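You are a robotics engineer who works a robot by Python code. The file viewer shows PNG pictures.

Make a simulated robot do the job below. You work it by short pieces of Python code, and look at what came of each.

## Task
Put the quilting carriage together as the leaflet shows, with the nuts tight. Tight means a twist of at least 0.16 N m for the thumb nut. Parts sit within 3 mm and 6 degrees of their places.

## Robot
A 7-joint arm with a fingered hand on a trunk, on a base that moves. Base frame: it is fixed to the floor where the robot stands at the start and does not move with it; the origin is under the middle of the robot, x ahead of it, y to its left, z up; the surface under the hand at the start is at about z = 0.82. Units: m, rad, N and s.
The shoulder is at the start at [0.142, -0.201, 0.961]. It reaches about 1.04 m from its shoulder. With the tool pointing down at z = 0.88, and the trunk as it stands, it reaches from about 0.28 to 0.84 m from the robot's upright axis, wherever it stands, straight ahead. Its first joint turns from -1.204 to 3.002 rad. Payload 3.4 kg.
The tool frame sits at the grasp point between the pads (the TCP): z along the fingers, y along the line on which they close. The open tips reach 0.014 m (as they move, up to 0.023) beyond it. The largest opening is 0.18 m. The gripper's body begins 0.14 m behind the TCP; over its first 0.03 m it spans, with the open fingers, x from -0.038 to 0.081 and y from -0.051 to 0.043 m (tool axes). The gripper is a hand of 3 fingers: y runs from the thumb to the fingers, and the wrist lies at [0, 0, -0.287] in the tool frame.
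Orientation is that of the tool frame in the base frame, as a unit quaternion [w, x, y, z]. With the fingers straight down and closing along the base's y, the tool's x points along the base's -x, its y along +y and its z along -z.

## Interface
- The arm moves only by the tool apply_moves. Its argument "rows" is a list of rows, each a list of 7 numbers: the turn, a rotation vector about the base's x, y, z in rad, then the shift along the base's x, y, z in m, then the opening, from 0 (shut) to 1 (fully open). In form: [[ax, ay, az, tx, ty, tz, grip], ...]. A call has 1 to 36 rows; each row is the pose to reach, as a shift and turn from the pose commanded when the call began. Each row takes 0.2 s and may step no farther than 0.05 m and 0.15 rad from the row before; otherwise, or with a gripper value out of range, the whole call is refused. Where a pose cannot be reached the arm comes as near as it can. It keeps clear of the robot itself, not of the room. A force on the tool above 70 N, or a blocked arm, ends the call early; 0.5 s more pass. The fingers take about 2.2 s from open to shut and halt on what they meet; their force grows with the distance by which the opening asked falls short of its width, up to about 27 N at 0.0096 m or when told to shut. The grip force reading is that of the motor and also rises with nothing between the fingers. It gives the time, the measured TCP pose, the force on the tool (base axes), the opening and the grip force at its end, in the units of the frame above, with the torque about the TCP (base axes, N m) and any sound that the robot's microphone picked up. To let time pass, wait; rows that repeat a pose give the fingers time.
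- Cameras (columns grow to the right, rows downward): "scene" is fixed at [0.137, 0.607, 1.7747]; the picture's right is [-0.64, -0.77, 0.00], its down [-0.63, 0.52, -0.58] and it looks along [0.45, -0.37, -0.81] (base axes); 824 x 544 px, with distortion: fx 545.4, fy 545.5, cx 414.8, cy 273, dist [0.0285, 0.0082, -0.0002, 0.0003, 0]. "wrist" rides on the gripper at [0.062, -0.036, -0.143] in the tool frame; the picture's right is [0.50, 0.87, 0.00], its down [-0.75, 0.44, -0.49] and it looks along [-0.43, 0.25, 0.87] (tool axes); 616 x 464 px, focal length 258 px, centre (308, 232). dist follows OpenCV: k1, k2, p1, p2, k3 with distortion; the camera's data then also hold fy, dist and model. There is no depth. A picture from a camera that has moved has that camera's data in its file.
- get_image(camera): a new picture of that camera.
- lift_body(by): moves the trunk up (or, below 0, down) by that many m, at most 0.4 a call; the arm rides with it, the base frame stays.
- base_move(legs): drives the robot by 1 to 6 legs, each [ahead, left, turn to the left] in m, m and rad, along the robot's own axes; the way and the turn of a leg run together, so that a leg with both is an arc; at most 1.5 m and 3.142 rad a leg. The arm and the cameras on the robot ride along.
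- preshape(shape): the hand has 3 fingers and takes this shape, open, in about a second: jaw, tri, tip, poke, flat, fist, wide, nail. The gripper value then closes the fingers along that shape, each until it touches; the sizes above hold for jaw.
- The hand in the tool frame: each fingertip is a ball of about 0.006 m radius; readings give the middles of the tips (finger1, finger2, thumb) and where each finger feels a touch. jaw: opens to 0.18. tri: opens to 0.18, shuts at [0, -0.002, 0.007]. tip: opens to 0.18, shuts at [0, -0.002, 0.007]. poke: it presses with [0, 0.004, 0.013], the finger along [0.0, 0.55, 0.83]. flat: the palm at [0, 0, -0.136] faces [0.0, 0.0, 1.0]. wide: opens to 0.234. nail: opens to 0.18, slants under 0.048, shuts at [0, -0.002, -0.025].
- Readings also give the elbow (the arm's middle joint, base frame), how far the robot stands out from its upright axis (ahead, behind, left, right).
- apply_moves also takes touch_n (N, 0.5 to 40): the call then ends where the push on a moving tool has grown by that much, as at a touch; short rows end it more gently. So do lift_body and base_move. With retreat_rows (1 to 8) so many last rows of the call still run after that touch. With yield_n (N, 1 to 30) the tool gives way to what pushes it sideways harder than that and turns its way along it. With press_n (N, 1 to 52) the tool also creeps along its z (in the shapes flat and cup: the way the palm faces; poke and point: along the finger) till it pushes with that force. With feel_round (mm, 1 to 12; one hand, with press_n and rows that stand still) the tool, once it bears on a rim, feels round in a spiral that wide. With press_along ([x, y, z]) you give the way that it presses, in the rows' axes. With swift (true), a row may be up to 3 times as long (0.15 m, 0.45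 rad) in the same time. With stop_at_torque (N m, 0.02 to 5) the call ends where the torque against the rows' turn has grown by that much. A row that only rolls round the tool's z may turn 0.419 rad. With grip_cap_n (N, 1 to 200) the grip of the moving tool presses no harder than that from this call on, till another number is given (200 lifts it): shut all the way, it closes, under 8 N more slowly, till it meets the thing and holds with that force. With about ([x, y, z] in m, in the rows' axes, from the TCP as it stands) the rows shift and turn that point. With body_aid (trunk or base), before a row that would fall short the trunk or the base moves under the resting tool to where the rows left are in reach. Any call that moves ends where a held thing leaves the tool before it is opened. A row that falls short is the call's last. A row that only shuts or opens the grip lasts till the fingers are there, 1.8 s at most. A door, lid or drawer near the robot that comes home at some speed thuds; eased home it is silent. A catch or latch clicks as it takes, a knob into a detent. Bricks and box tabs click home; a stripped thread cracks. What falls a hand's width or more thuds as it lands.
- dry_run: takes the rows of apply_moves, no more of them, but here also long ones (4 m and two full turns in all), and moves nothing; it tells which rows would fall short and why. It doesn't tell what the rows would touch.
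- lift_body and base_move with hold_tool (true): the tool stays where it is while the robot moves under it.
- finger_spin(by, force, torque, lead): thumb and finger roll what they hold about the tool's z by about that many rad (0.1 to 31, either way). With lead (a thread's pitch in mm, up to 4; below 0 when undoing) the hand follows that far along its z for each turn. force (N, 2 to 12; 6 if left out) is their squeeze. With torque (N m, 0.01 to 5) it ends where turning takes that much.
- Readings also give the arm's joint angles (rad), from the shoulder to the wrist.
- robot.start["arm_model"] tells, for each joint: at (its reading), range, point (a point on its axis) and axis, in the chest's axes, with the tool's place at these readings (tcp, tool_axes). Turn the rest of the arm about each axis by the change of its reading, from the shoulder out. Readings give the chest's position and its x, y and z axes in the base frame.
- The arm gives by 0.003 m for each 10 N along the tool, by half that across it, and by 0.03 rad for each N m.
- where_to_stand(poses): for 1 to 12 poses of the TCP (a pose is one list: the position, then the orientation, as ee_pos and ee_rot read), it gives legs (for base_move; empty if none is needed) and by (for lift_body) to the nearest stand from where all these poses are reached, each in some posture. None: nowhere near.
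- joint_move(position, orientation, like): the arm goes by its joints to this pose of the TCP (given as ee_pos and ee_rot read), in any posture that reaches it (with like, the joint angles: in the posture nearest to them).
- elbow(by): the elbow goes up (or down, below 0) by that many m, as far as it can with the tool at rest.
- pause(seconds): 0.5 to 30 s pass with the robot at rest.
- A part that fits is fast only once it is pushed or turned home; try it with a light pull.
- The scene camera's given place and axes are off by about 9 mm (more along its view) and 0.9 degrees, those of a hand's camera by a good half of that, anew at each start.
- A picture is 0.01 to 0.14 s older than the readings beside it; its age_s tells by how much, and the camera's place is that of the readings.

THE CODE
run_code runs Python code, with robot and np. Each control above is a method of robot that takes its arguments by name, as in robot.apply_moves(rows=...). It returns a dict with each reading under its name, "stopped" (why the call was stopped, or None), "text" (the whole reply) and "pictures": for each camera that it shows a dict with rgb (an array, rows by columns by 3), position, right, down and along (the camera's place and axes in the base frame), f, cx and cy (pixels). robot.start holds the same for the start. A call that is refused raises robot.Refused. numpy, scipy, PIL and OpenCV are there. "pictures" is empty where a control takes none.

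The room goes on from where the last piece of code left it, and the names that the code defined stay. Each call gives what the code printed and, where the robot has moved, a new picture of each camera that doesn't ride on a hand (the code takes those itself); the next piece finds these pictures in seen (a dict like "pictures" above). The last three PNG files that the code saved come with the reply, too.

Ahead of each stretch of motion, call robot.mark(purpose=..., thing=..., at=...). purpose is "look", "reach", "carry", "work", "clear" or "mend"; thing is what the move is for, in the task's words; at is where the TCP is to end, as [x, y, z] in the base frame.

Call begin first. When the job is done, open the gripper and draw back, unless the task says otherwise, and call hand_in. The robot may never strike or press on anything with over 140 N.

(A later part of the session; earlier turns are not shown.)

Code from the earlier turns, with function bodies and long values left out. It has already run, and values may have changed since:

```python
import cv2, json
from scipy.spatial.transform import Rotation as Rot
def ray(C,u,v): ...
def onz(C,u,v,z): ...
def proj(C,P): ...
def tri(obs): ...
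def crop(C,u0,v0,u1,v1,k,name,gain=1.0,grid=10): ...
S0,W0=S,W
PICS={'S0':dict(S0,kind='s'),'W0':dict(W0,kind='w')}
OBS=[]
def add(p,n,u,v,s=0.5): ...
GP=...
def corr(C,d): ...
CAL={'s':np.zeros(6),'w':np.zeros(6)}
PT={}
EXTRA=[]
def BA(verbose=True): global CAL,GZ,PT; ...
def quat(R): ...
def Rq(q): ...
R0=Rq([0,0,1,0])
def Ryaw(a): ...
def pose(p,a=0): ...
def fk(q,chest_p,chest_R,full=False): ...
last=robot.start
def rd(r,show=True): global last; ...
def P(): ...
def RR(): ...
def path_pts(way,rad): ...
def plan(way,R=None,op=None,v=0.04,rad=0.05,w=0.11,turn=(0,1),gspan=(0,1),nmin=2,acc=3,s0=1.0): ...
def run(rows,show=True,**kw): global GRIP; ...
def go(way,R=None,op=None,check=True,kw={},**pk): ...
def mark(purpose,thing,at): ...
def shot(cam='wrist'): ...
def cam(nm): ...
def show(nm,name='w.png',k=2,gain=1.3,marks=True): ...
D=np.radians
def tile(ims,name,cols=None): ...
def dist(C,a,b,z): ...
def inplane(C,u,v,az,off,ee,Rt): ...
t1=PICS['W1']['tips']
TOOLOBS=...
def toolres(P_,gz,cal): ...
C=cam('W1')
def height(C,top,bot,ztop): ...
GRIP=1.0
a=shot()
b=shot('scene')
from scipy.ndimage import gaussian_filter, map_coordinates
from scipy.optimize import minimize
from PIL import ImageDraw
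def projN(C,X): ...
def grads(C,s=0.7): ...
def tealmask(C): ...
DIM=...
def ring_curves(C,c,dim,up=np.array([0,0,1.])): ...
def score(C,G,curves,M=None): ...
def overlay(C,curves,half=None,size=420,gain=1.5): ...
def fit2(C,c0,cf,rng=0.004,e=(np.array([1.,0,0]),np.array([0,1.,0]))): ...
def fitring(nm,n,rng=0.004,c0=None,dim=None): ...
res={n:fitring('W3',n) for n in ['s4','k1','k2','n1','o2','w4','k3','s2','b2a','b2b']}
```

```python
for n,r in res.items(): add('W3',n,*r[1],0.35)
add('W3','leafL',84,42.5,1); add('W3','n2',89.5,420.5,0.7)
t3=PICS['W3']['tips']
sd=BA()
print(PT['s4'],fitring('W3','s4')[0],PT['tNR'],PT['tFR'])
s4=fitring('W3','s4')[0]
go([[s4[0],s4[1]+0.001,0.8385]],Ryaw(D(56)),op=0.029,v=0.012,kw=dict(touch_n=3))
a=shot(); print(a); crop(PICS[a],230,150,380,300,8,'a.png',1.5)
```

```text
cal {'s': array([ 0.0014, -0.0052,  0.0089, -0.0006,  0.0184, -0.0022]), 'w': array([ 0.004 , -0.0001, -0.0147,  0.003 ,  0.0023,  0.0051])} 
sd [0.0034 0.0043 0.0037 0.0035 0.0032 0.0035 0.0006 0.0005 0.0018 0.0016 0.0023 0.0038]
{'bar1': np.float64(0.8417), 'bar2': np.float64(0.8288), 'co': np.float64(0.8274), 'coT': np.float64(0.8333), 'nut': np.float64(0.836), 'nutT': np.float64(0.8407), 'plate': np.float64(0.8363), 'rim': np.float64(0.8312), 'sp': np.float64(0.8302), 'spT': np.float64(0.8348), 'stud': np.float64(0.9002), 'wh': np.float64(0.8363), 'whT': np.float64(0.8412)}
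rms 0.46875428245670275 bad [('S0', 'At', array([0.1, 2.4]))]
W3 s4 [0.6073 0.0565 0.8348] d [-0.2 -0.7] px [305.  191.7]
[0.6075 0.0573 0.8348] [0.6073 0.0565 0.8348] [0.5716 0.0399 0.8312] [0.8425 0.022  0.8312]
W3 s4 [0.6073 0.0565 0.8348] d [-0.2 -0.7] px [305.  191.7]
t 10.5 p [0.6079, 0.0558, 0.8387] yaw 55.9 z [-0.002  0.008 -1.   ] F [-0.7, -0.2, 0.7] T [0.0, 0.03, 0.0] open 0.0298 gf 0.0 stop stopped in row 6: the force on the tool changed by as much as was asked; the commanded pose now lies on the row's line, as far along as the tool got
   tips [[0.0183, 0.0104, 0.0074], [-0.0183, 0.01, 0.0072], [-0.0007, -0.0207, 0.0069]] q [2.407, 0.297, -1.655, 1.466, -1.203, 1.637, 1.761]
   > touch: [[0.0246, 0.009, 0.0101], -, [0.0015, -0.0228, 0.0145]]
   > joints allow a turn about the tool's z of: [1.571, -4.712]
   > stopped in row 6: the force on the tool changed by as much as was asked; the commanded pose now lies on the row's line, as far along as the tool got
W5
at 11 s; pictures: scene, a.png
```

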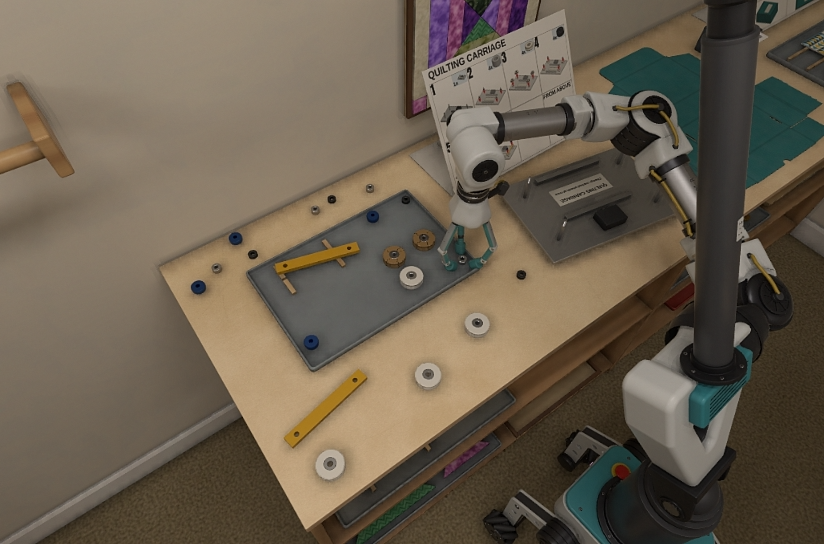

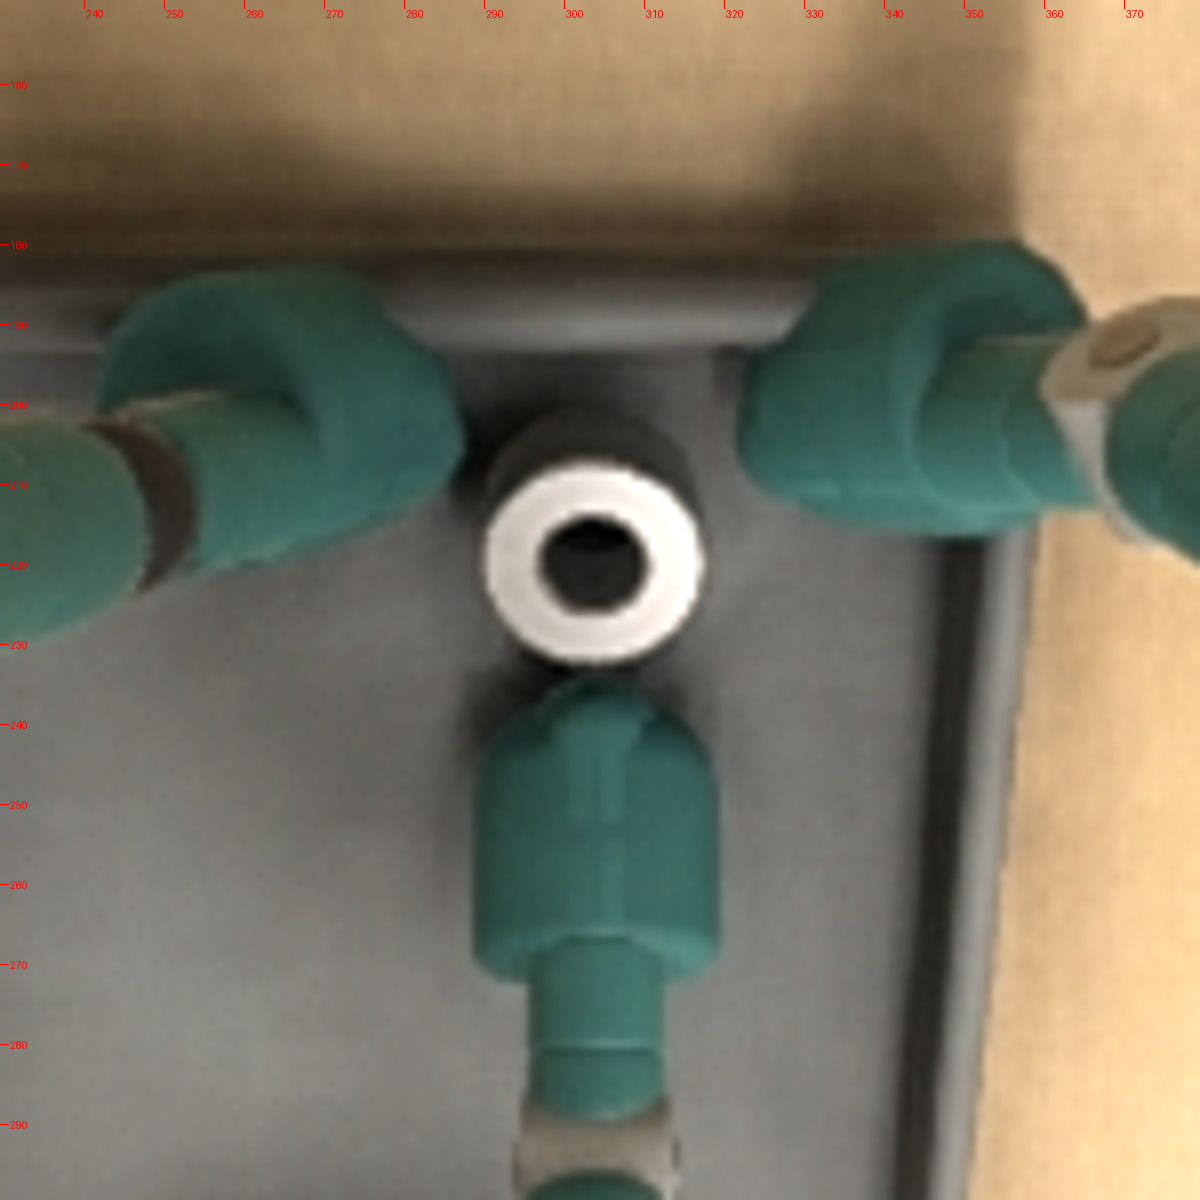

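```python
c,uv,I=fitring('W5','s4'); add('W5','s4',*uv,0.3)
run([[0,0,0,0,0,0.0004,0.0]],grip_cap_n=8)
a=shot(); I1=crop(PICS[a],250,170,360,270,7,None,1.5)
mark('carry','silver spacer',[*PT['Dt'][:2],0.852])
p=P(); go([p+[0,0.001,0.035]],v=0.012)
b=shot(); I2=crop(PICS[b],250,170,360,270,7,None,1.5); tile([I1,I2],'a.png'); print(a,b)
```

```text
W5 s4 [0.6068 0.0555 0.8348] d [-0.7 -1.8] px [303.5 219.7]
t 11.5 p [0.6075, 0.0556, 0.8386] yaw 56.1 z [-0.004  0.003 -1.   ] F [-0.3, -0.1, 0.2] T [0.01, 0.01, 0.03] open 0.0184 gf 8.1 stop None
   tips [[0.013, 0.0068, 0.0069], [-0.0128, 0.0065, 0.007], [0.0002, -0.0156, 0.0069]] q [2.409, 0.293, -1.655, 1.466, -1.203, 1.641, 1.763]
   > touch: [[0.0086, 0.0046, 0.0071], [-0.0079, 0.0052, 0.007], [0.0008, -0.0094, 0.0065]]
   > joints allow a turn about the tool's z of: [1.571, -4.712]
t 12.8 p [0.6071, 0.0574, 0.8734] yaw 55.9 z [-0.003 -0.004 -1.   ] F [0.0, 0.3, 0.3] T [0.02, 0.03, 0.02] open 0.0174 gf 8.1 stop None
   tips [[0.0114, 0.0069, 0.0065], [-0.0128, 0.0065, 0.007], [0.0001, -0.0146, 0.0071]] q [2.45, 0.276, -1.63, 1.414, -1.171, 1.698, 1.742]
   > touch: [[0.0088, 0.0055, 0.0068], [-0.008, 0.0045, 0.0069], [0.0009, -0.0102, 0.007]]
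   > joints allow a turn about the tool's z of: [1.571, -4.712]
W6 W7
at 13 s; pictures: scene, a.png
```

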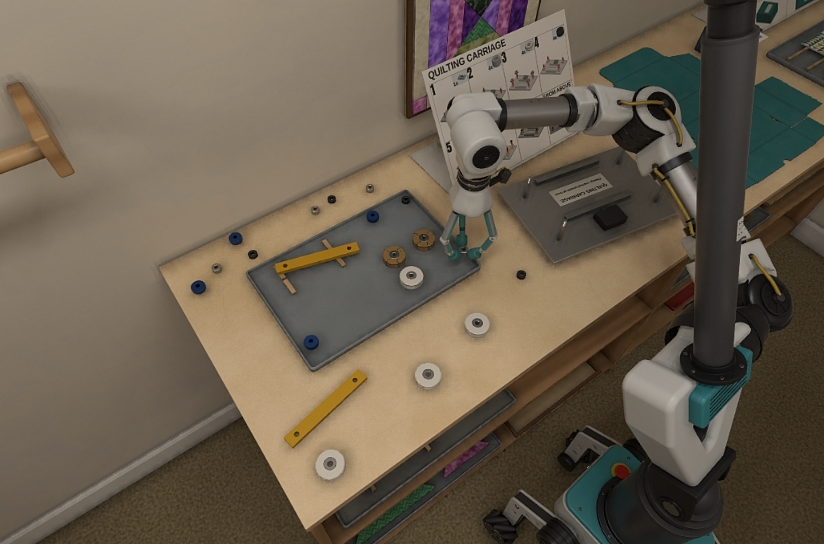

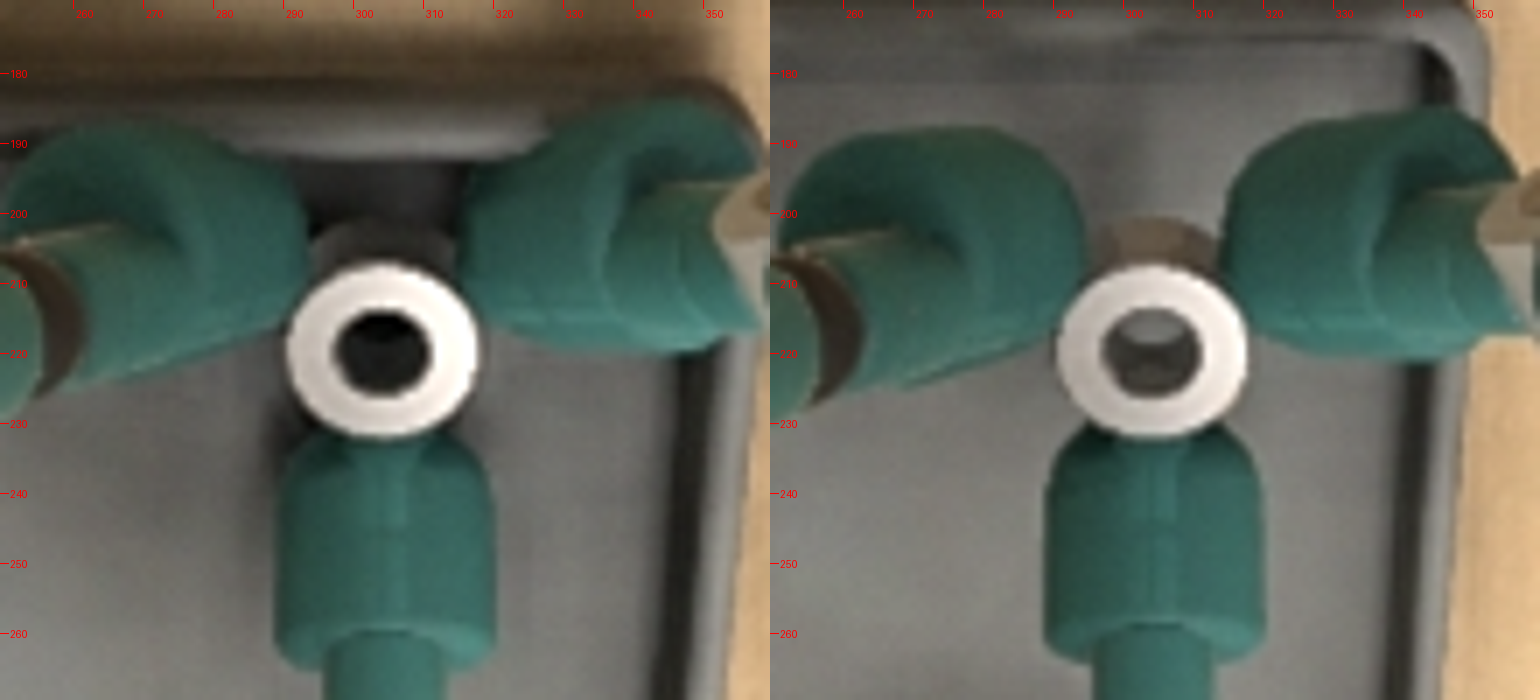

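```python
Ct=PT['Ct']; print(Ct)
mark('carry','silver spacer',[*Ct[:2],0.851])
p=P()
go([[p[0]-0.002,p[1]-0.03,0.955],[Ct[0],Ct[1]+0.03,0.955],[Ct[0],Ct[1],0.94]],Ryaw(D(56)),rad=0.07)
a=shot(); show(a); print(a); crop(PICS[a],250,130,360,270,8,'a.png',1.5)
```

```text
[ 0.5796 -0.4381  0.9002]
t 16.6 p [0.579, -0.4381, 0.9413] yaw 56.1 z [-0.004 -0.    -1.   ] F [-0.5, 0.1, -0.5] T [0.02, 0.01, 0.02] open 0.0174 gf 7.9 stop None
   tips [[0.0114, 0.0069, 0.0065], [-0.0107, 0.0069, 0.0061], [0.0001, -0.0146, 0.0071]] q [2.831, 1.173, -1.915, 1.421, -1.332, 2.023, 0.84]
   > touch: [[0.0087, 0.005, 0.0071], [-0.0083, 0.0042, 0.0065], [0.0021, -0.0096, 0.0068]]
   > joints allow a turn about the tool's z of: [2.094, -3.665]
W8
at 17 s; pictures: scene, w.png, a.png
```

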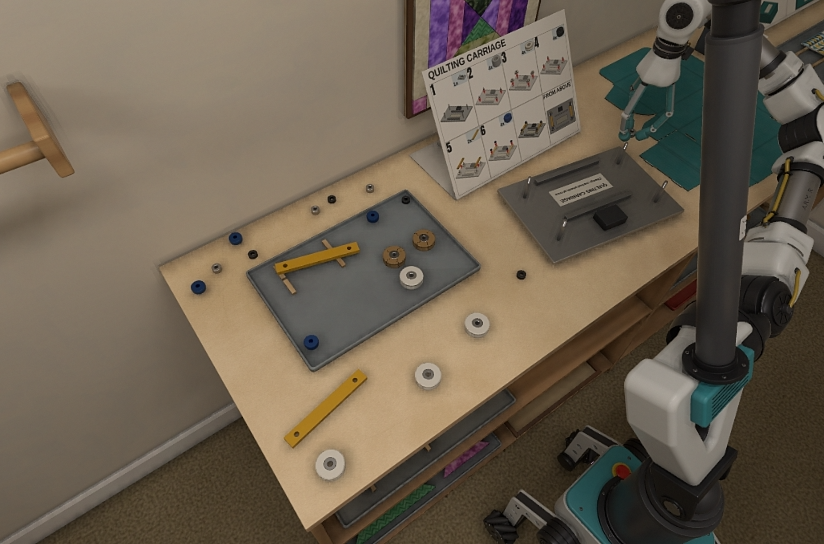

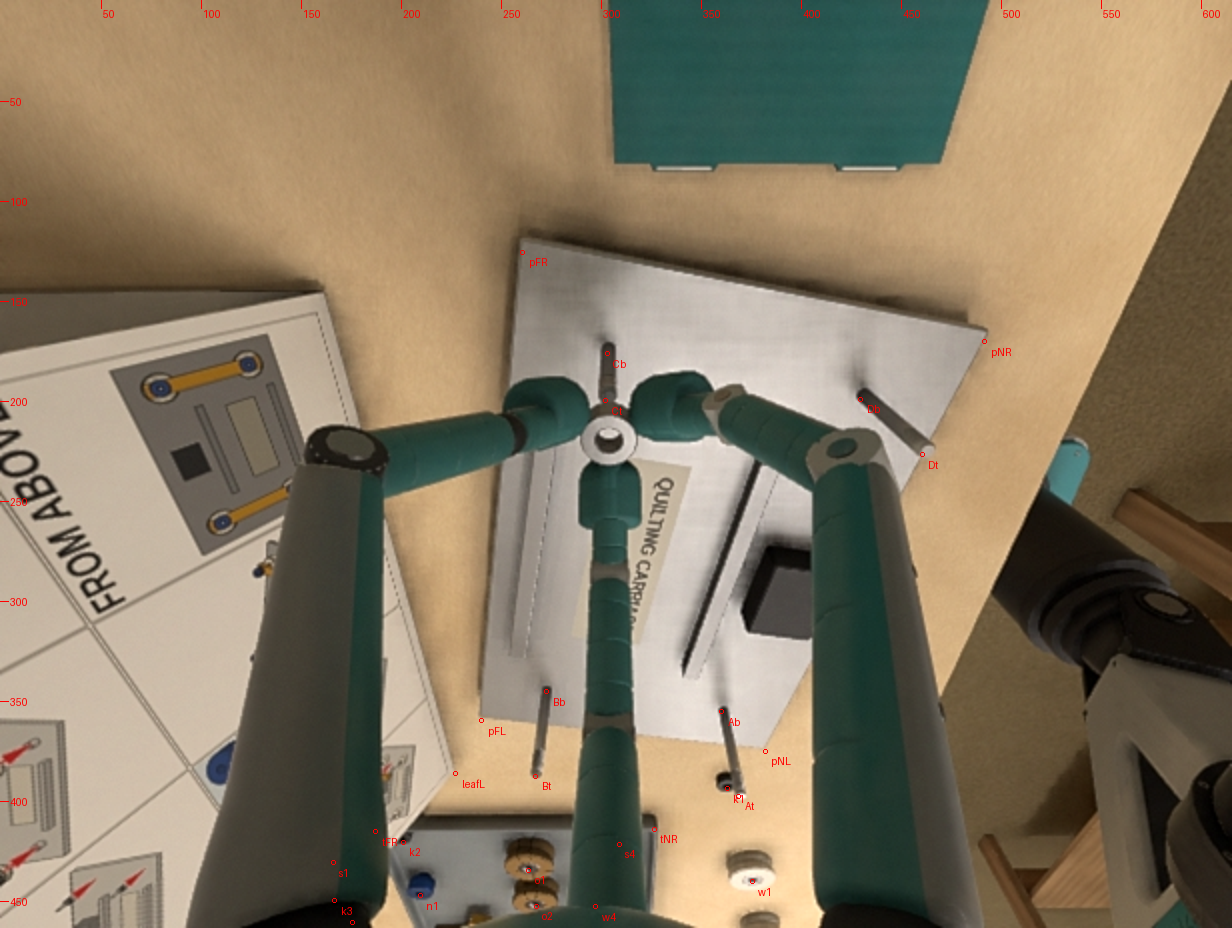

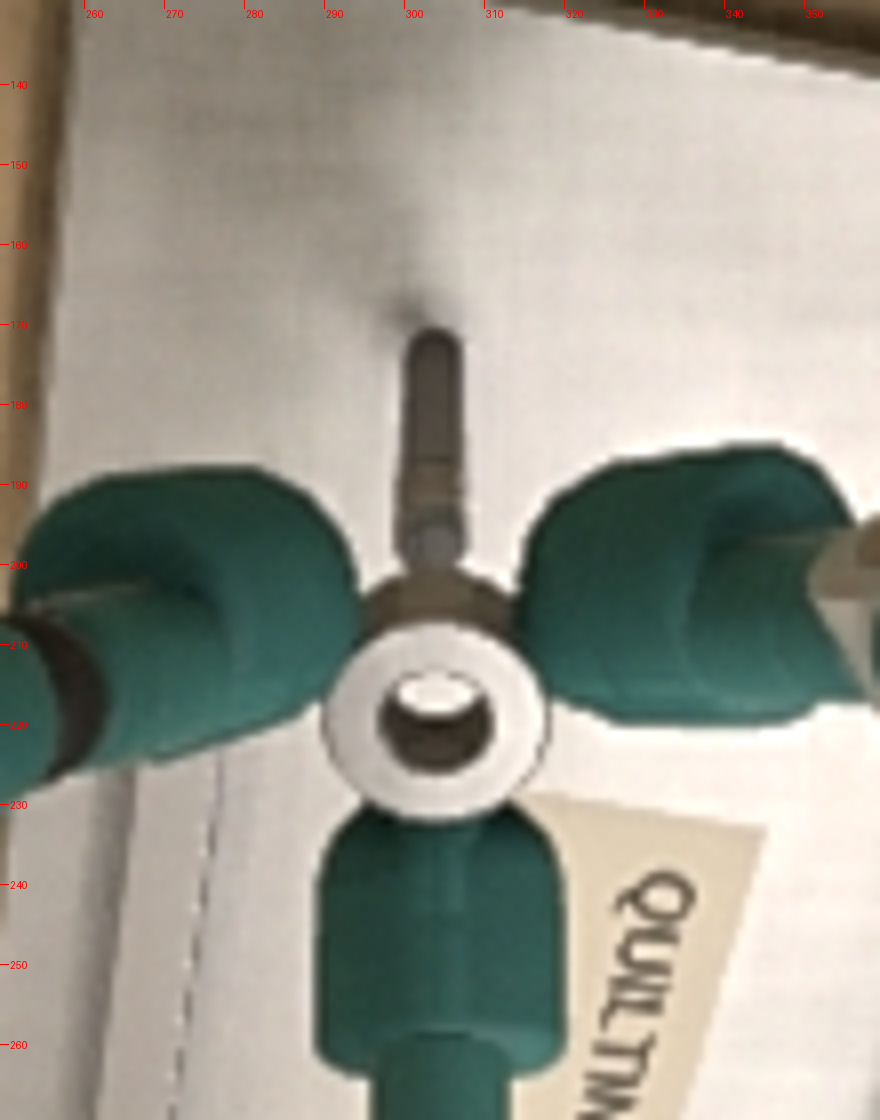

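```python
C=PICS['W8']
ims=[crop(C,418,182,478,242,9,None,1.3,5),crop(C,245,335,305,395,9,None,1.3,5),crop(C,340,345,400,405,9,None,1.3,5),crop(C,275,160,335,220,9,None,1.6,5),crop(C,240,100,300,160,9,None,1.3,5),crop(C,460,140,520,200,9,None,1.3,5)]
tile(ims,'a.png',3)
crop(C,0,140,260,464,4,'b.png',1.3,0)
```

```text
at 17 s; pictures: a.png, b.png
```

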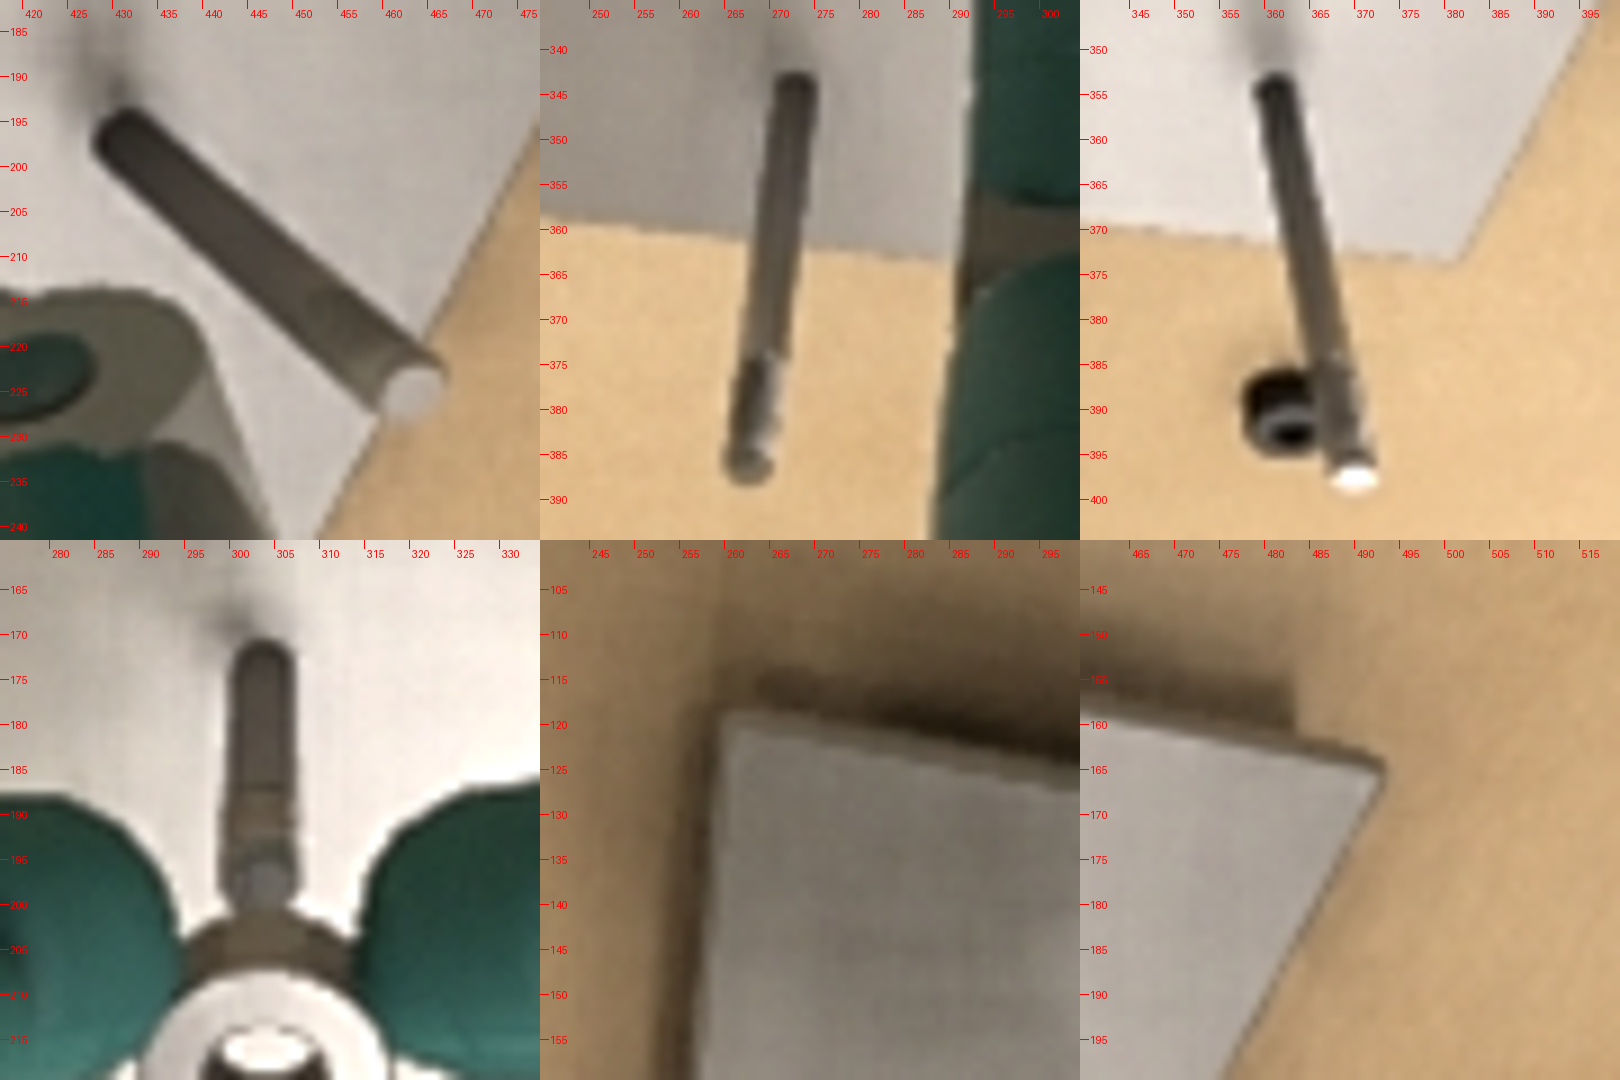

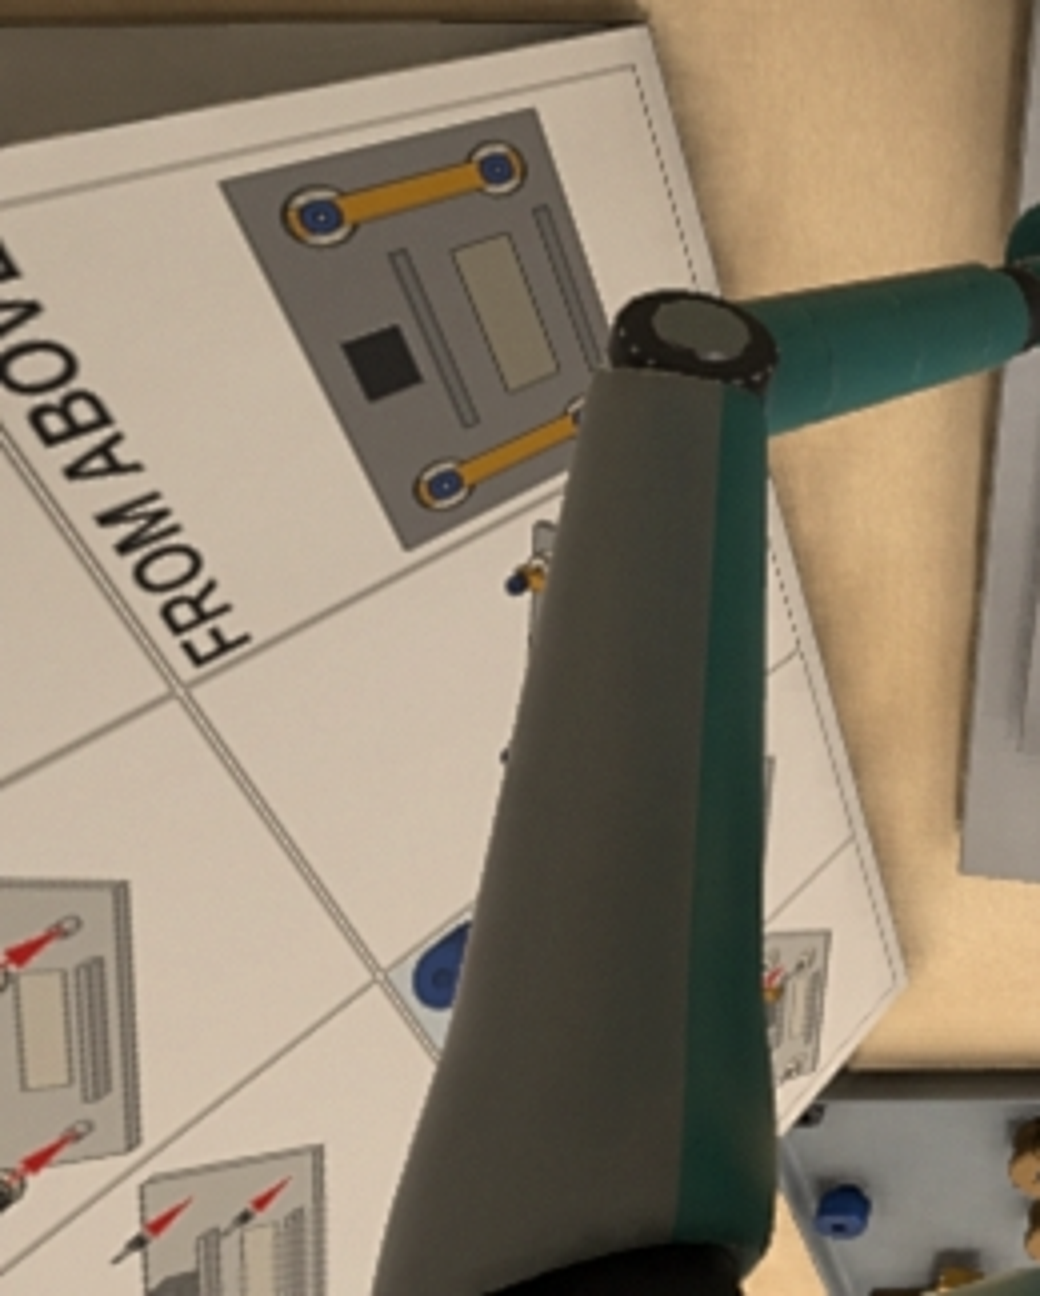

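```python
for n,uv,s in [('Db',(431.4,197.1),.5),('Dt',(463.3,225.3),.35),('Bb',(272.9,344.3),.5),('Bt',(267.7,386.7),.4),('Ab',(361.2,354.3),.5),('At',(370.1,397.7),.4),('Cb',(303.8,174.2),.4),('Ct',(303.4,197.8),.35),('pFR',(259.6,119.9),.6),('pNR',(493.5,165.8),.6),('pNL',(381.9,373.8),.6),('pFL',(240,357.8),.8),('leafL',(226.2,385),1)]: add('W8',n,*uv,s)
OBS[:]=[(p,n,u,v,(2.0 if (p in('S0','W0') and n in('At','Bt','Ct','Dt','Ab','Bb','Cb','Db','pFR','pNR')) else s)) for p,n,u,v,s in OBS]
for n in ['k1','w1','n1','o1']:
    c,uv,I=fitring('W8',n); add('W8',n,*uv,0.6)
def rect(P_,gz,cal):
    A,B,C_,D_=[P_[k+'t'][:2] for k in 'ABCD']
    return np.r_[(A-B+C_-D_)/0.0001,(B-A)@(D_-A)/0.27/0.0001,(np.linalg.norm(A-B)-0.14)/0.0004,(np.linalg.norm(A-D_)-0.27)/0.0005]
EXTRA[:]=[toolres,rect]
GP['spT']=(0.8345,0.0006)
sd=BA()
for k in 'ABCD': print(k,PT[k+'t'],sd[k+'t'],PT[k+'b'])
print(rect(PT,None,None))
def held(nm,typ,zt,rng=0.003,c0=(0,0)):
    C=cam(nm); ee,Rt=PICS[nm]['ee'],PICS[nm]['R']; up=-Rt[:,2]
    c=fit2(C,ee+Rt@np.array([*c0,zt]),lambda c:ring_curves(C,c,DIM[typ],up),rng,e=(Rt[:,0],Rt[:,1]))
    t=Rt.T@(c-ee); print(nm,'held top centre, tool',np.round(t*1000,2),'px',proj(C,c).round(1))
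    return t,overlay(C,ring_curves(C,c,DIM[typ],up))
t,I=held('W8','s',0.004); t7,I7=held('W7','s',0.004); tile([I,I7],'a.png')
C=cam('W8'); print(onz(C,303.4,197.8,GZ['stud']),onz(C,303.8,174.2,GZ['plate']))
```

```text
W8 k1 [ 0.5019 -0.0209  0.8274] d [-0.  -3.2] px [363.2 392.8]
W8 w1 [0.4722 0.138  0.8362] d [ 0.4 -5.3] px [375.7 439.2]
W8 n1 [0.8242 0.1284 0.8408] d [ 0.2 -4.7] px [209.1 446.5]
W8 o1 [0.7011 0.0835 0.8412] d [ 0.3 -3.3] px [263.6 433.9]
cal {'s': array([ 0.0003, -0.0048,  0.0047,  0.0001,  0.0195, -0.0021]), 'w': array([ 0.0038, -0.0001, -0.0161,  0.0032,  0.0018,  0.0048])} 
sd [0.0031 0.0041 0.0031 0.0034 0.0027 0.0018 0.0005 0.0005 0.0012 0.0012 0.0015 0.0016]
{'bar1': np.float64(0.8417), 'bar2': np.float64(0.8285), 'co': np.float64(0.8275), 'coT': np.float64(0.8337), 'nut': np.float64(0.8358), 'nutT': np.float64(0.8407), 'plate': np.float64(0.8361), 'rim': np.float64(0.8314), 'sp': np.float64(0.8303), 'spT': np.float64(0.8344), 'stud': np.float64(0.9015), 'wh': np.float64(0.8359), 'whT': np.float64(0.8413)}
rms 0.4029548276892735 bad []
A [ 0.511  -0.1438  0.9016] [0.0006 0.0009 0.0011] [ 0.511  -0.1437  0.8361]
B [ 0.6467 -0.179   0.9013] [0.0006 0.0009 0.0011] [ 0.6468 -0.179   0.8361]
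C [ 0.5789 -0.4404  0.9014] [0.0006 0.0008 0.0011] [ 0.579  -0.4404  0.8361]
D [ 0.4431 -0.4052  0.9015] [0.0007 0.0008 0.0011] [ 0.4431 -0.4052  0.8361]
[ 0.1374 -0.0082 -0.0023  0.6457  0.1849]
W8 held top centre, tool [0.55 0.22 4.  ] px [303.8 220. ]
W7 held top centre, tool [0.04 1.1  4.  ] px [304.2 219.6]
[ 0.5789 -0.4407  0.9015] [ 0.5791 -0.4408  0.8361]
at 17 s; pictures: a.png
```

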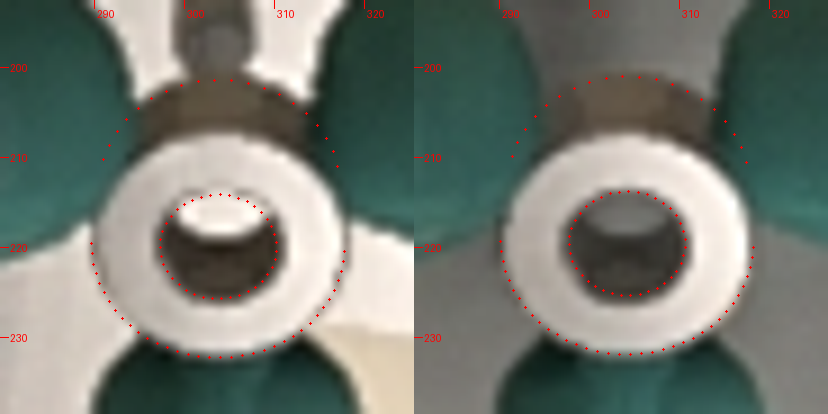

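```python
for nm,C in PICS.items():
    if C['kind']=='w':
        Rc=np.array([C['right'],C['down'],C['along']]).T
        print(nm,np.round(C['R'].T@(C['position']-C['ee'])*1000,2),np.round(Rot.from_matrix(C['R'].T@Rc).as_rotvec(),4),C['age_s'])
for i in range(3):
    r=robot.get_image(camera='wrist'); print(r['pictures']['wrist']['position'],r['pictures']['wrist']['along'],r['taken'] if not isinstance(r['taken'],dict) else r['taken'].keys())
print(PICS['W8']['position'],PICS['W8']['along'])
print(last['text'])
```

```text
W0 [  62.   -35.9 -141.7] [-0.4673 -0.267   1.0233] 0.114
W1 [  60.4   -36.96 -141.59] [-0.4675 -0.2685  1.0197] 0.12
W3 [  62.65  -37.61 -142.23] [-0.4697 -0.2694  1.0239] 0.133
W5 [  62.77  -36.89 -142.48] [-0.4674 -0.2682  1.0206] 0.11
W6 [  60.34  -35.77 -144.17] [-0.4645 -0.2692  1.0226] 0.109
W7 [  62.43  -36.43 -143.43] [-0.4664 -0.2709  1.0222] 0.124
W8 [  63.02  -36.95 -143.27] [-0.4645 -0.2705  1.0208] 0.124
[ 0.5751 -0.511   1.0846] [ 0.0311  0.4902 -0.8711] 
[ 0.5751 -0.511   1.0846] [ 0.0311  0.4902 -0.8711] 
[ 0.5751 -0.511   1.0846] [ 0.0311  0.4902 -0.8711] 
[ 0.5751 -0.511   1.0846] [ 0.0311  0.4902 -0.8711]
t: 16.6
ee_pos: [0.579, -0.4381, 0.9413]
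ee_rot: [-0.002, -0.47, 0.883, 0.001]
force: [-0.5, 0.1, -0.5]
wrist_torque: [0.02, 0.01, 0.02]
opening: 0.0174
grip_force: 7.9
shape: tip
fingertips: [[0.0114, 0.0069, 0.0065], [-0.0107, 0.0069, 0.0061], [0.0001, -0.0146, 0.0071]]
touch: [[0.0087, 0.005, 0.0071], [-0.0083, 0.0042, 0.0065], [0.0021, -0.0096, 0.0068]]
joint angles: [2.831, 1.173, -1.915, 1.421, -1.332, 2.023, 0.84]
elbow: [0.2766, -0.5457, 1.0734]
joints allow a turn about the tool's z of: [2.094, -3.665]
trunk travel left (down, up): [-0.066, 0.476]
robot x, y, heading: [-0.0018, 0.0004, -0.0]
stands out: [0.647, 0.255, 0.238, 0.621]
chest position: [0.1333, -0.0057, 0.9589]
chest axes: [[0.9006, 0.0026, -0.4346], [0.0001, 1.0, 0.006], [0.4346, -0.0055, 0.9006]]
at 17 s; pictures: none, as the robot has not moved
```

```python
ws=[C for C in PICS.values() if C['kind']=='w']
MT=np.array([0.062,-0.0362,-0.1428])
MR=Rot.from_matrix([C['R'].T@np.array([C['right'],C['down'],C['along']]).T for C in ws]).mean().as_matrix()
def fixpose(C):
    Rc=np.array([C['right'],C['down'],C['along']]).T; U,_,Vt=np.linalg.svd(Rc); Rc=U@Vt
    C.setdefault('ee_read',C['ee']); C['R']=Rc@MR.T; C['ee']=C['position']-C['R']@MT
for C in ws: fixpose(C)
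_shot=shot
def shot(cam='wrist'):
    nm=_shot(cam)
    if cam=='wrist': fixpose(PICS[nm])
    return nm
for nm in ['W6','W7','W8']: t,I=held(nm,'s',0.004); print(PICS[nm]['ee'],PICS[nm]['ee_read'],PICS[nm]['R'][:,2])
ring=PICS['W8']['ee']+PICS['W8']['R']@(t+[0,0,0.01]); st=onz(cam('W8'),303.4,197.8,GZ['stud'])
d=st-ring; print('ring bottom',ring,'stud',st,'d',d)
def rel(d,n=None,op=None,v=0.012,**kw):
    d=np.array(d,float); n=n or max(1,int(np.ceil(np.linalg.norm(d)/v))); g1=GRIP if op is None else op/0.18
    return run([[0,0,0,*[float(x) for x in d*(i+1)/n],GRIP+(g1-GRIP)*(i+1)/n] for i in range(n)],**kw)
rel([d[0],d[1],d[2]+0.005],3)
a=shot(); print(a,PICS[a]['ee']); t,I=held(a,'s',0.004)
crop(PICS[a],264,160,344,250,10,'a.png',1.5,5)
print(proj(cam(a),PT['Cb']),proj(cam(a),PT['Ct']))
```

```text
W6 held top centre, tool [0.27 1.15 4.  ] px [304.1 219.3]
[0.6083 0.0569 0.8398] [0.6075 0.0556 0.8386] [-0.0028  0.0007 -1.    ]
W7 held top centre, tool [0.11 1.35 4.  ] px [304.2 219.6]
[0.6073 0.057  0.8741] [0.6071 0.0574 0.8734] [-0.0011 -0.0032 -1.    ]
W8 held top centre, tool [-0.3   1.24  4.  ] px [303.8 220. ]
[ 0.5793 -0.4396  0.9417] [ 0.579  -0.4381  0.9413] [-0.0022 -0.0014 -1.    ]
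ring bottom [ 0.5785 -0.4386  0.9277] stud [ 0.5789 -0.4407  0.9015] d [ 0.0005 -0.0021 -0.0262]
t 17.7 p [0.5798, -0.4395, 0.9205] yaw 56.2 z [ 0.005  0.007 -1.   ] F [-0.3, 0.9, -0.3] T [-0.05, 0.0, -0.03] open 0.0174 gf 8.1 stop None
   tips [[0.0114, 0.0069, 0.0065], [-0.0107, 0.0069, 0.0061], [0.0001, -0.0146, 0.0071]] q [2.803, 1.208, -1.915, 1.459, -1.342, 1.988, 0.845]
   > touch: [[0.0086, 0.0047, 0.0069], [-0.0079, 0.0054, 0.0068], [0.0007, -0.0106, 0.0074]]
   > joints allow a turn about the tool's z of: [2.094, -3.84]
W9 [ 0.5801 -0.4417  0.92  ]
W9 held top centre, tool [-0.39  1.45  4.  ] px [304.  220.2]
[305.3008 182.5536] [304.642 211.484]
at 18 s; pictures: scene, a.png
```

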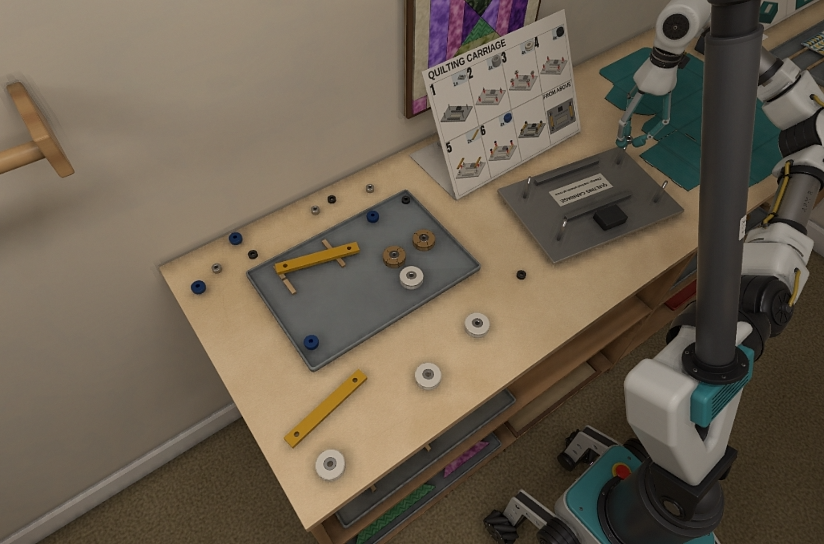

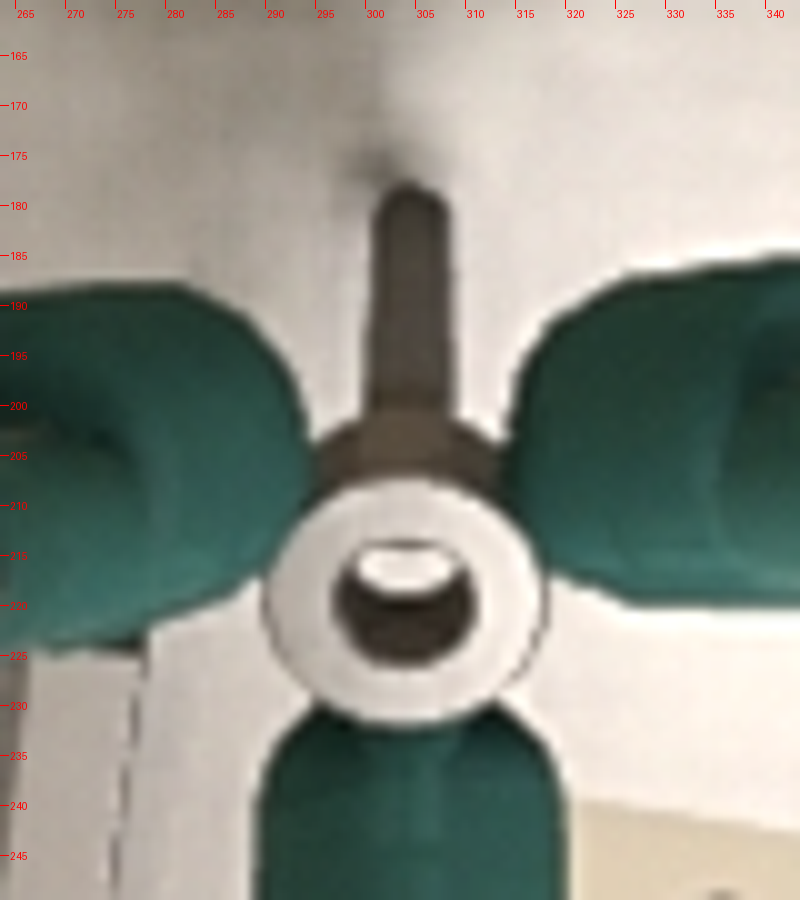

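```python
ring=PICS[a]['ee']+PICS[a]['R']@(t+[0,0,0.01]); st=onz(cam(a),304.6,181.4,GZ['plate']); d=st-ring; print(ring,st,d)
rows=[[0,0,0,float(d[0])*0.6,float(d[1])*0.6,float(-0.003*(i+1)),GRIP] for i in range(7)]
run(rows,touch_n=3)
a=shot(); print(a,PICS[a]['ee']); crop(PICS[a],264,160,344,250,10,'a.png',1.5,5)
```

```text
[ 0.5792 -0.4405  0.906 ] [ 0.5795 -0.4416  0.8361] [ 0.0003 -0.0011 -0.0699]
t 19.9 p [0.5797, -0.4411, 0.9022] yaw 56.2 z [ 0.002  0.008 -1.   ] F [-0.6, 0.3, 0.2] T [0.01, 0.02, -0.01] open 0.0174 gf 7.8 stop stopped in row 7: the force on the tool changed by as much as was asked; the commanded pose now lies on the row's line, as far along as the tool got
   tips [[0.0121, 0.008, 0.0073], [-0.0107, 0.0069, 0.0061], [0.0001, -0.0146, 0.0071]] q [2.775, 1.232, -1.913, 1.491, -1.354, 1.96, 0.85]
   > touch: [[0.0087, 0.0052, 0.0079], [-0.0089, 0.0049, 0.0071], [0.0007, -0.0102, 0.007]]
   > joints allow a turn about the tool's z of: [2.094, -3.84]
   > stopped in row 7: the force on the tool changed by as much as was asked; the commanded pose now lies on the row's line, as far along as the tool got
W10 [ 0.5794 -0.4415  0.9015]
at 20 s; pictures: scene, a.png
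```

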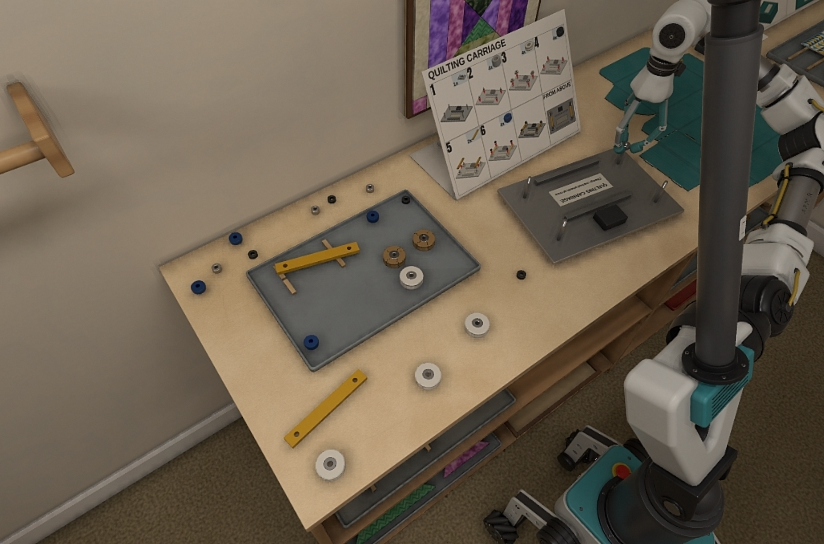

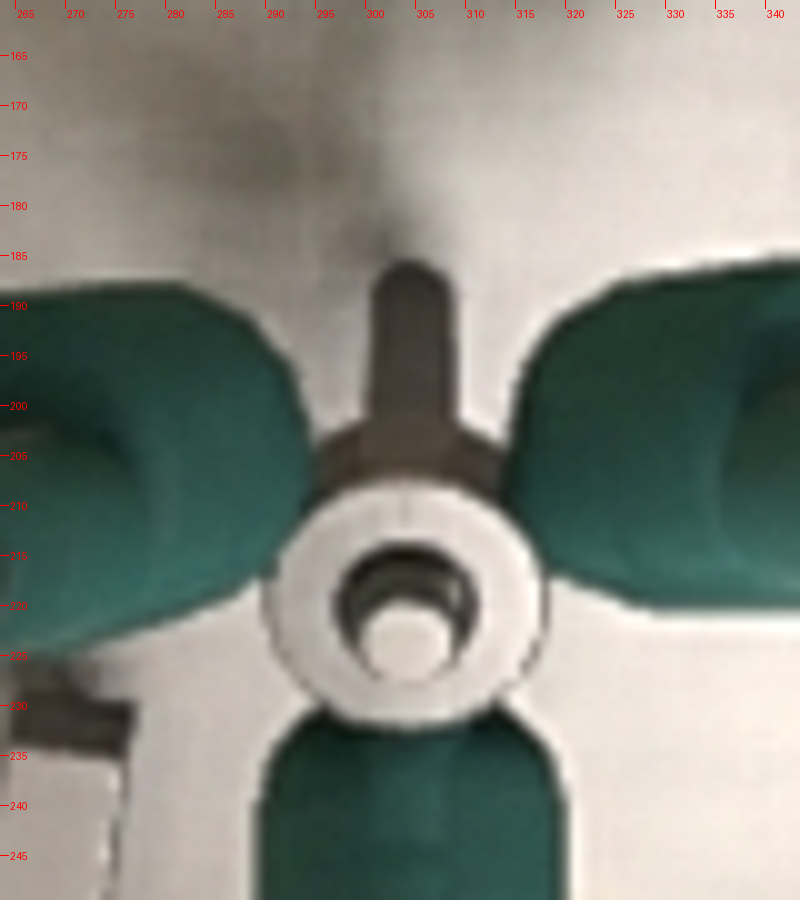

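```python
rel([0,0,-0.0525],n=10,touch_n=6)
a=shot(); print(a,PICS[a]['ee']); crop(PICS[a],254,170,354,290,8,'a.png',1.5,5)
```

```text
t 22.9 p [0.5796, -0.4407, 0.8521] yaw 56.2 z [ 0.002  0.008 -1.   ] F [-0.6, 1.6, 3.1] T [0.02, 0.03, 0.0] open 0.0188 gf 8.0 stop stopped in row 10: the force on the tool changed by as much as was asked; the commanded pose now lies on the row's line, as far along as the tool got
   tips [[0.0126, 0.007, 0.006], [-0.0107, 0.0069, 0.0061], [0.0005, -0.0141, 0.006]] q [2.698, 1.286, -1.916, 1.566, -1.386, 1.878, 0.866]
   > touch: [[0.0093, 0.0052, 0.0068], [-0.0089, 0.0047, 0.0079], [0.0009, -0.0098, 0.0059]]
   > joints allow a turn about the tool's z of: [2.094, -3.84]
   > stopped in row 10: the force on the tool changed by as much as was asked; the commanded pose now lies on the row's line, as far along as the tool got
W11 [ 0.5799 -0.4416  0.8518]
at 23 s; pictures: scene, a.png
```

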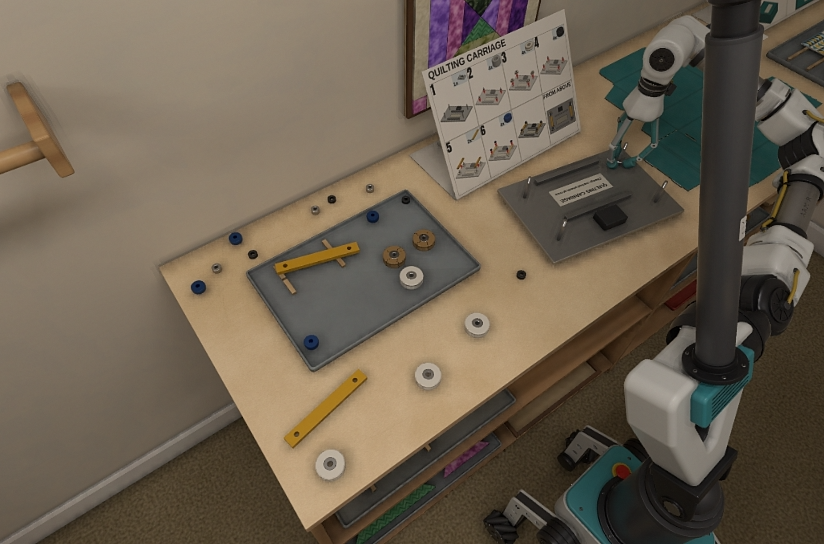

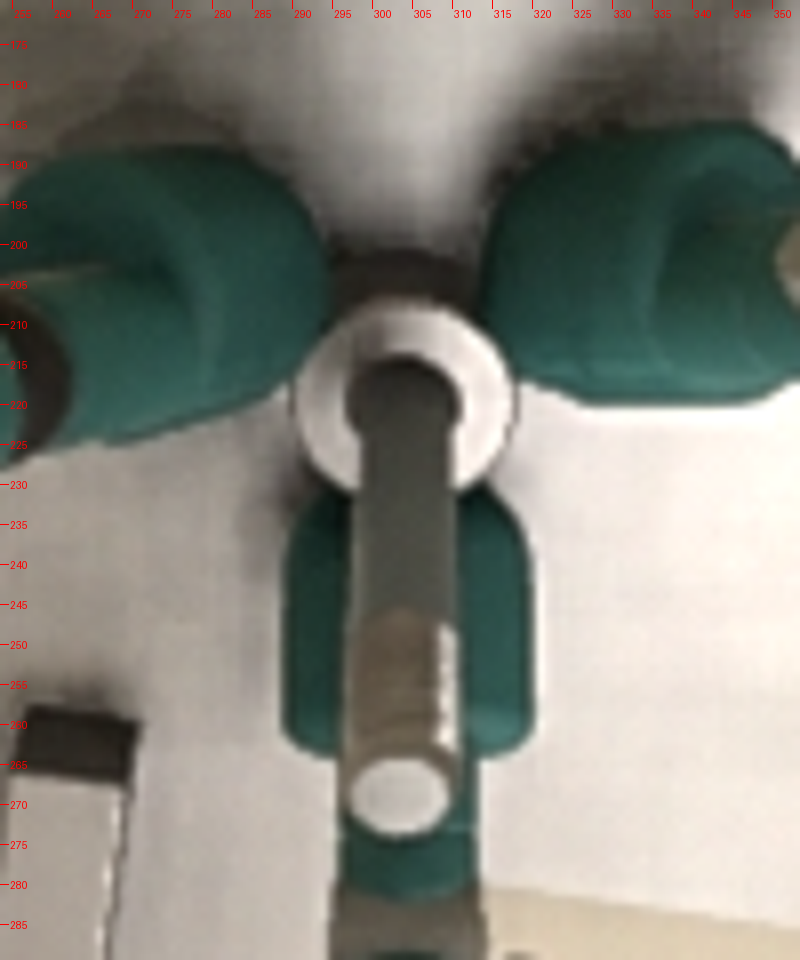

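```python
add('W11','Ct',303.4,269.1,0.4); add('W9','Cb',304.6,181.4,0.5); add('W10','Cb',304.6,189.5,0.5); add('W10','Ct',304.2,223.8,0.4)
Sc=corr(S0,CAL['s'])
print('shelf',[onz(Sc,*uv,z) for uv in [(611,369),(400,530)] for z in (0,0.06,0.1)])
print('top',onz(Sc,400,461,0.82),onz(Sc,648,281,0.82),'wall',onz(Sc,233.5,402,0.09),onz(Sc,242,416.5,0),'back edge',onz(Sc,159,265.5,0.82),onz(Sc,400,152,0.82))
print('wheel',onz(Sc,484,520,0.05),onz(Sc,566,442,0.05))
def release(thing,op=0.032,up=0.96):
    global GRIP
    p=P(); mark('clear',thing,[p[0],p[1],up])
    g=op/0.18; H=up-p[2]; rows=[[0,0,0,0,0,0,g]]
    z=0;st=0.008
    while z<H-1e-6:
        z=min(H,z+min(st,max(0.012,(H-z)*0.6))); st=min(0.035,st*1.8); rows.append([0,0,0,0,0,float(z),g])
    return run(rows)
release('silver spacer',up=0.95)
a=shot(); crop(PICS[a],264,140,344,230,10,'a.png',1.5,5)
mark('reach','silver spacer',[*PT['s1'][:2],0.835])
rd(robot.base_move(legs=[[0.085,0.34,0]])); print(last['robot x, y, heading'],last['stands out'],last['chest position'])
a=shot(); show(a); print(a)
```

```text
shelf [array([ 0.3237, -0.5027,  0.    ]), array([ 0.3175, -0.4653,  0.06  ]), array([ 0.3134, -0.4404,  0.1   ]), array([0.3981, 0.4047, 0.    ]), array([0.3894, 0.4114, 0.06  ]), array([0.3836, 0.4158, 0.1   ])]
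top [0.3632 0.4279 0.82  ] [ 0.3184 -0.2175  0.82  ] wall [1.0204 0.5861 0.09  ] [1.0043 0.5888 0.    ] back edge [1.0116 0.5617 0.82  ] [ 0.9625 -0.0612  0.82  ]
wheel [0.254  0.2049 0.05  ] [ 0.2508 -0.1566  0.05  ]
t 25.7 p [0.5811, -0.4421, 0.9491] yaw 56.2 z [ 0.007  0.008 -1.   ] F [0.1, -0.1, -0.5] T [-0.02, 0.0, 0.01] open 0.032 gf 0.1 stop None
   tips [[0.0186, 0.011, 0.0071], [-0.0196, 0.0107, 0.0065], [0.0002, -0.0216, 0.0078]] q [2.866, 1.164, -1.955, 1.4, -1.318, 2.016, 0.82]
   > joints allow a turn about the tool's z of: [2.094, -3.665]
t 28.1 p [0.6671, -0.1113, 0.9458] yaw 55.8 z [ 0.002  0.013 -1.   ] F [0.8, 0.3, 0.3] T [0.03, -0.03, 0.01] open 0.032 gf 0.0 stop None
   tips [[0.0186, 0.011, 0.0071], [-0.0196, 0.0107, 0.0065], [0.0002, -0.0216, 0.0078]] q [2.864, 1.171, -1.957, 1.393, -1.321, 2.016, 0.81]
[0.0864, 0.3378, -0.002] [0.647, 0.267, 0.261, 0.621] [0.2186, 0.3299, 0.9585]
W13
at 28 s; pictures: scene, a.png, w.png
```

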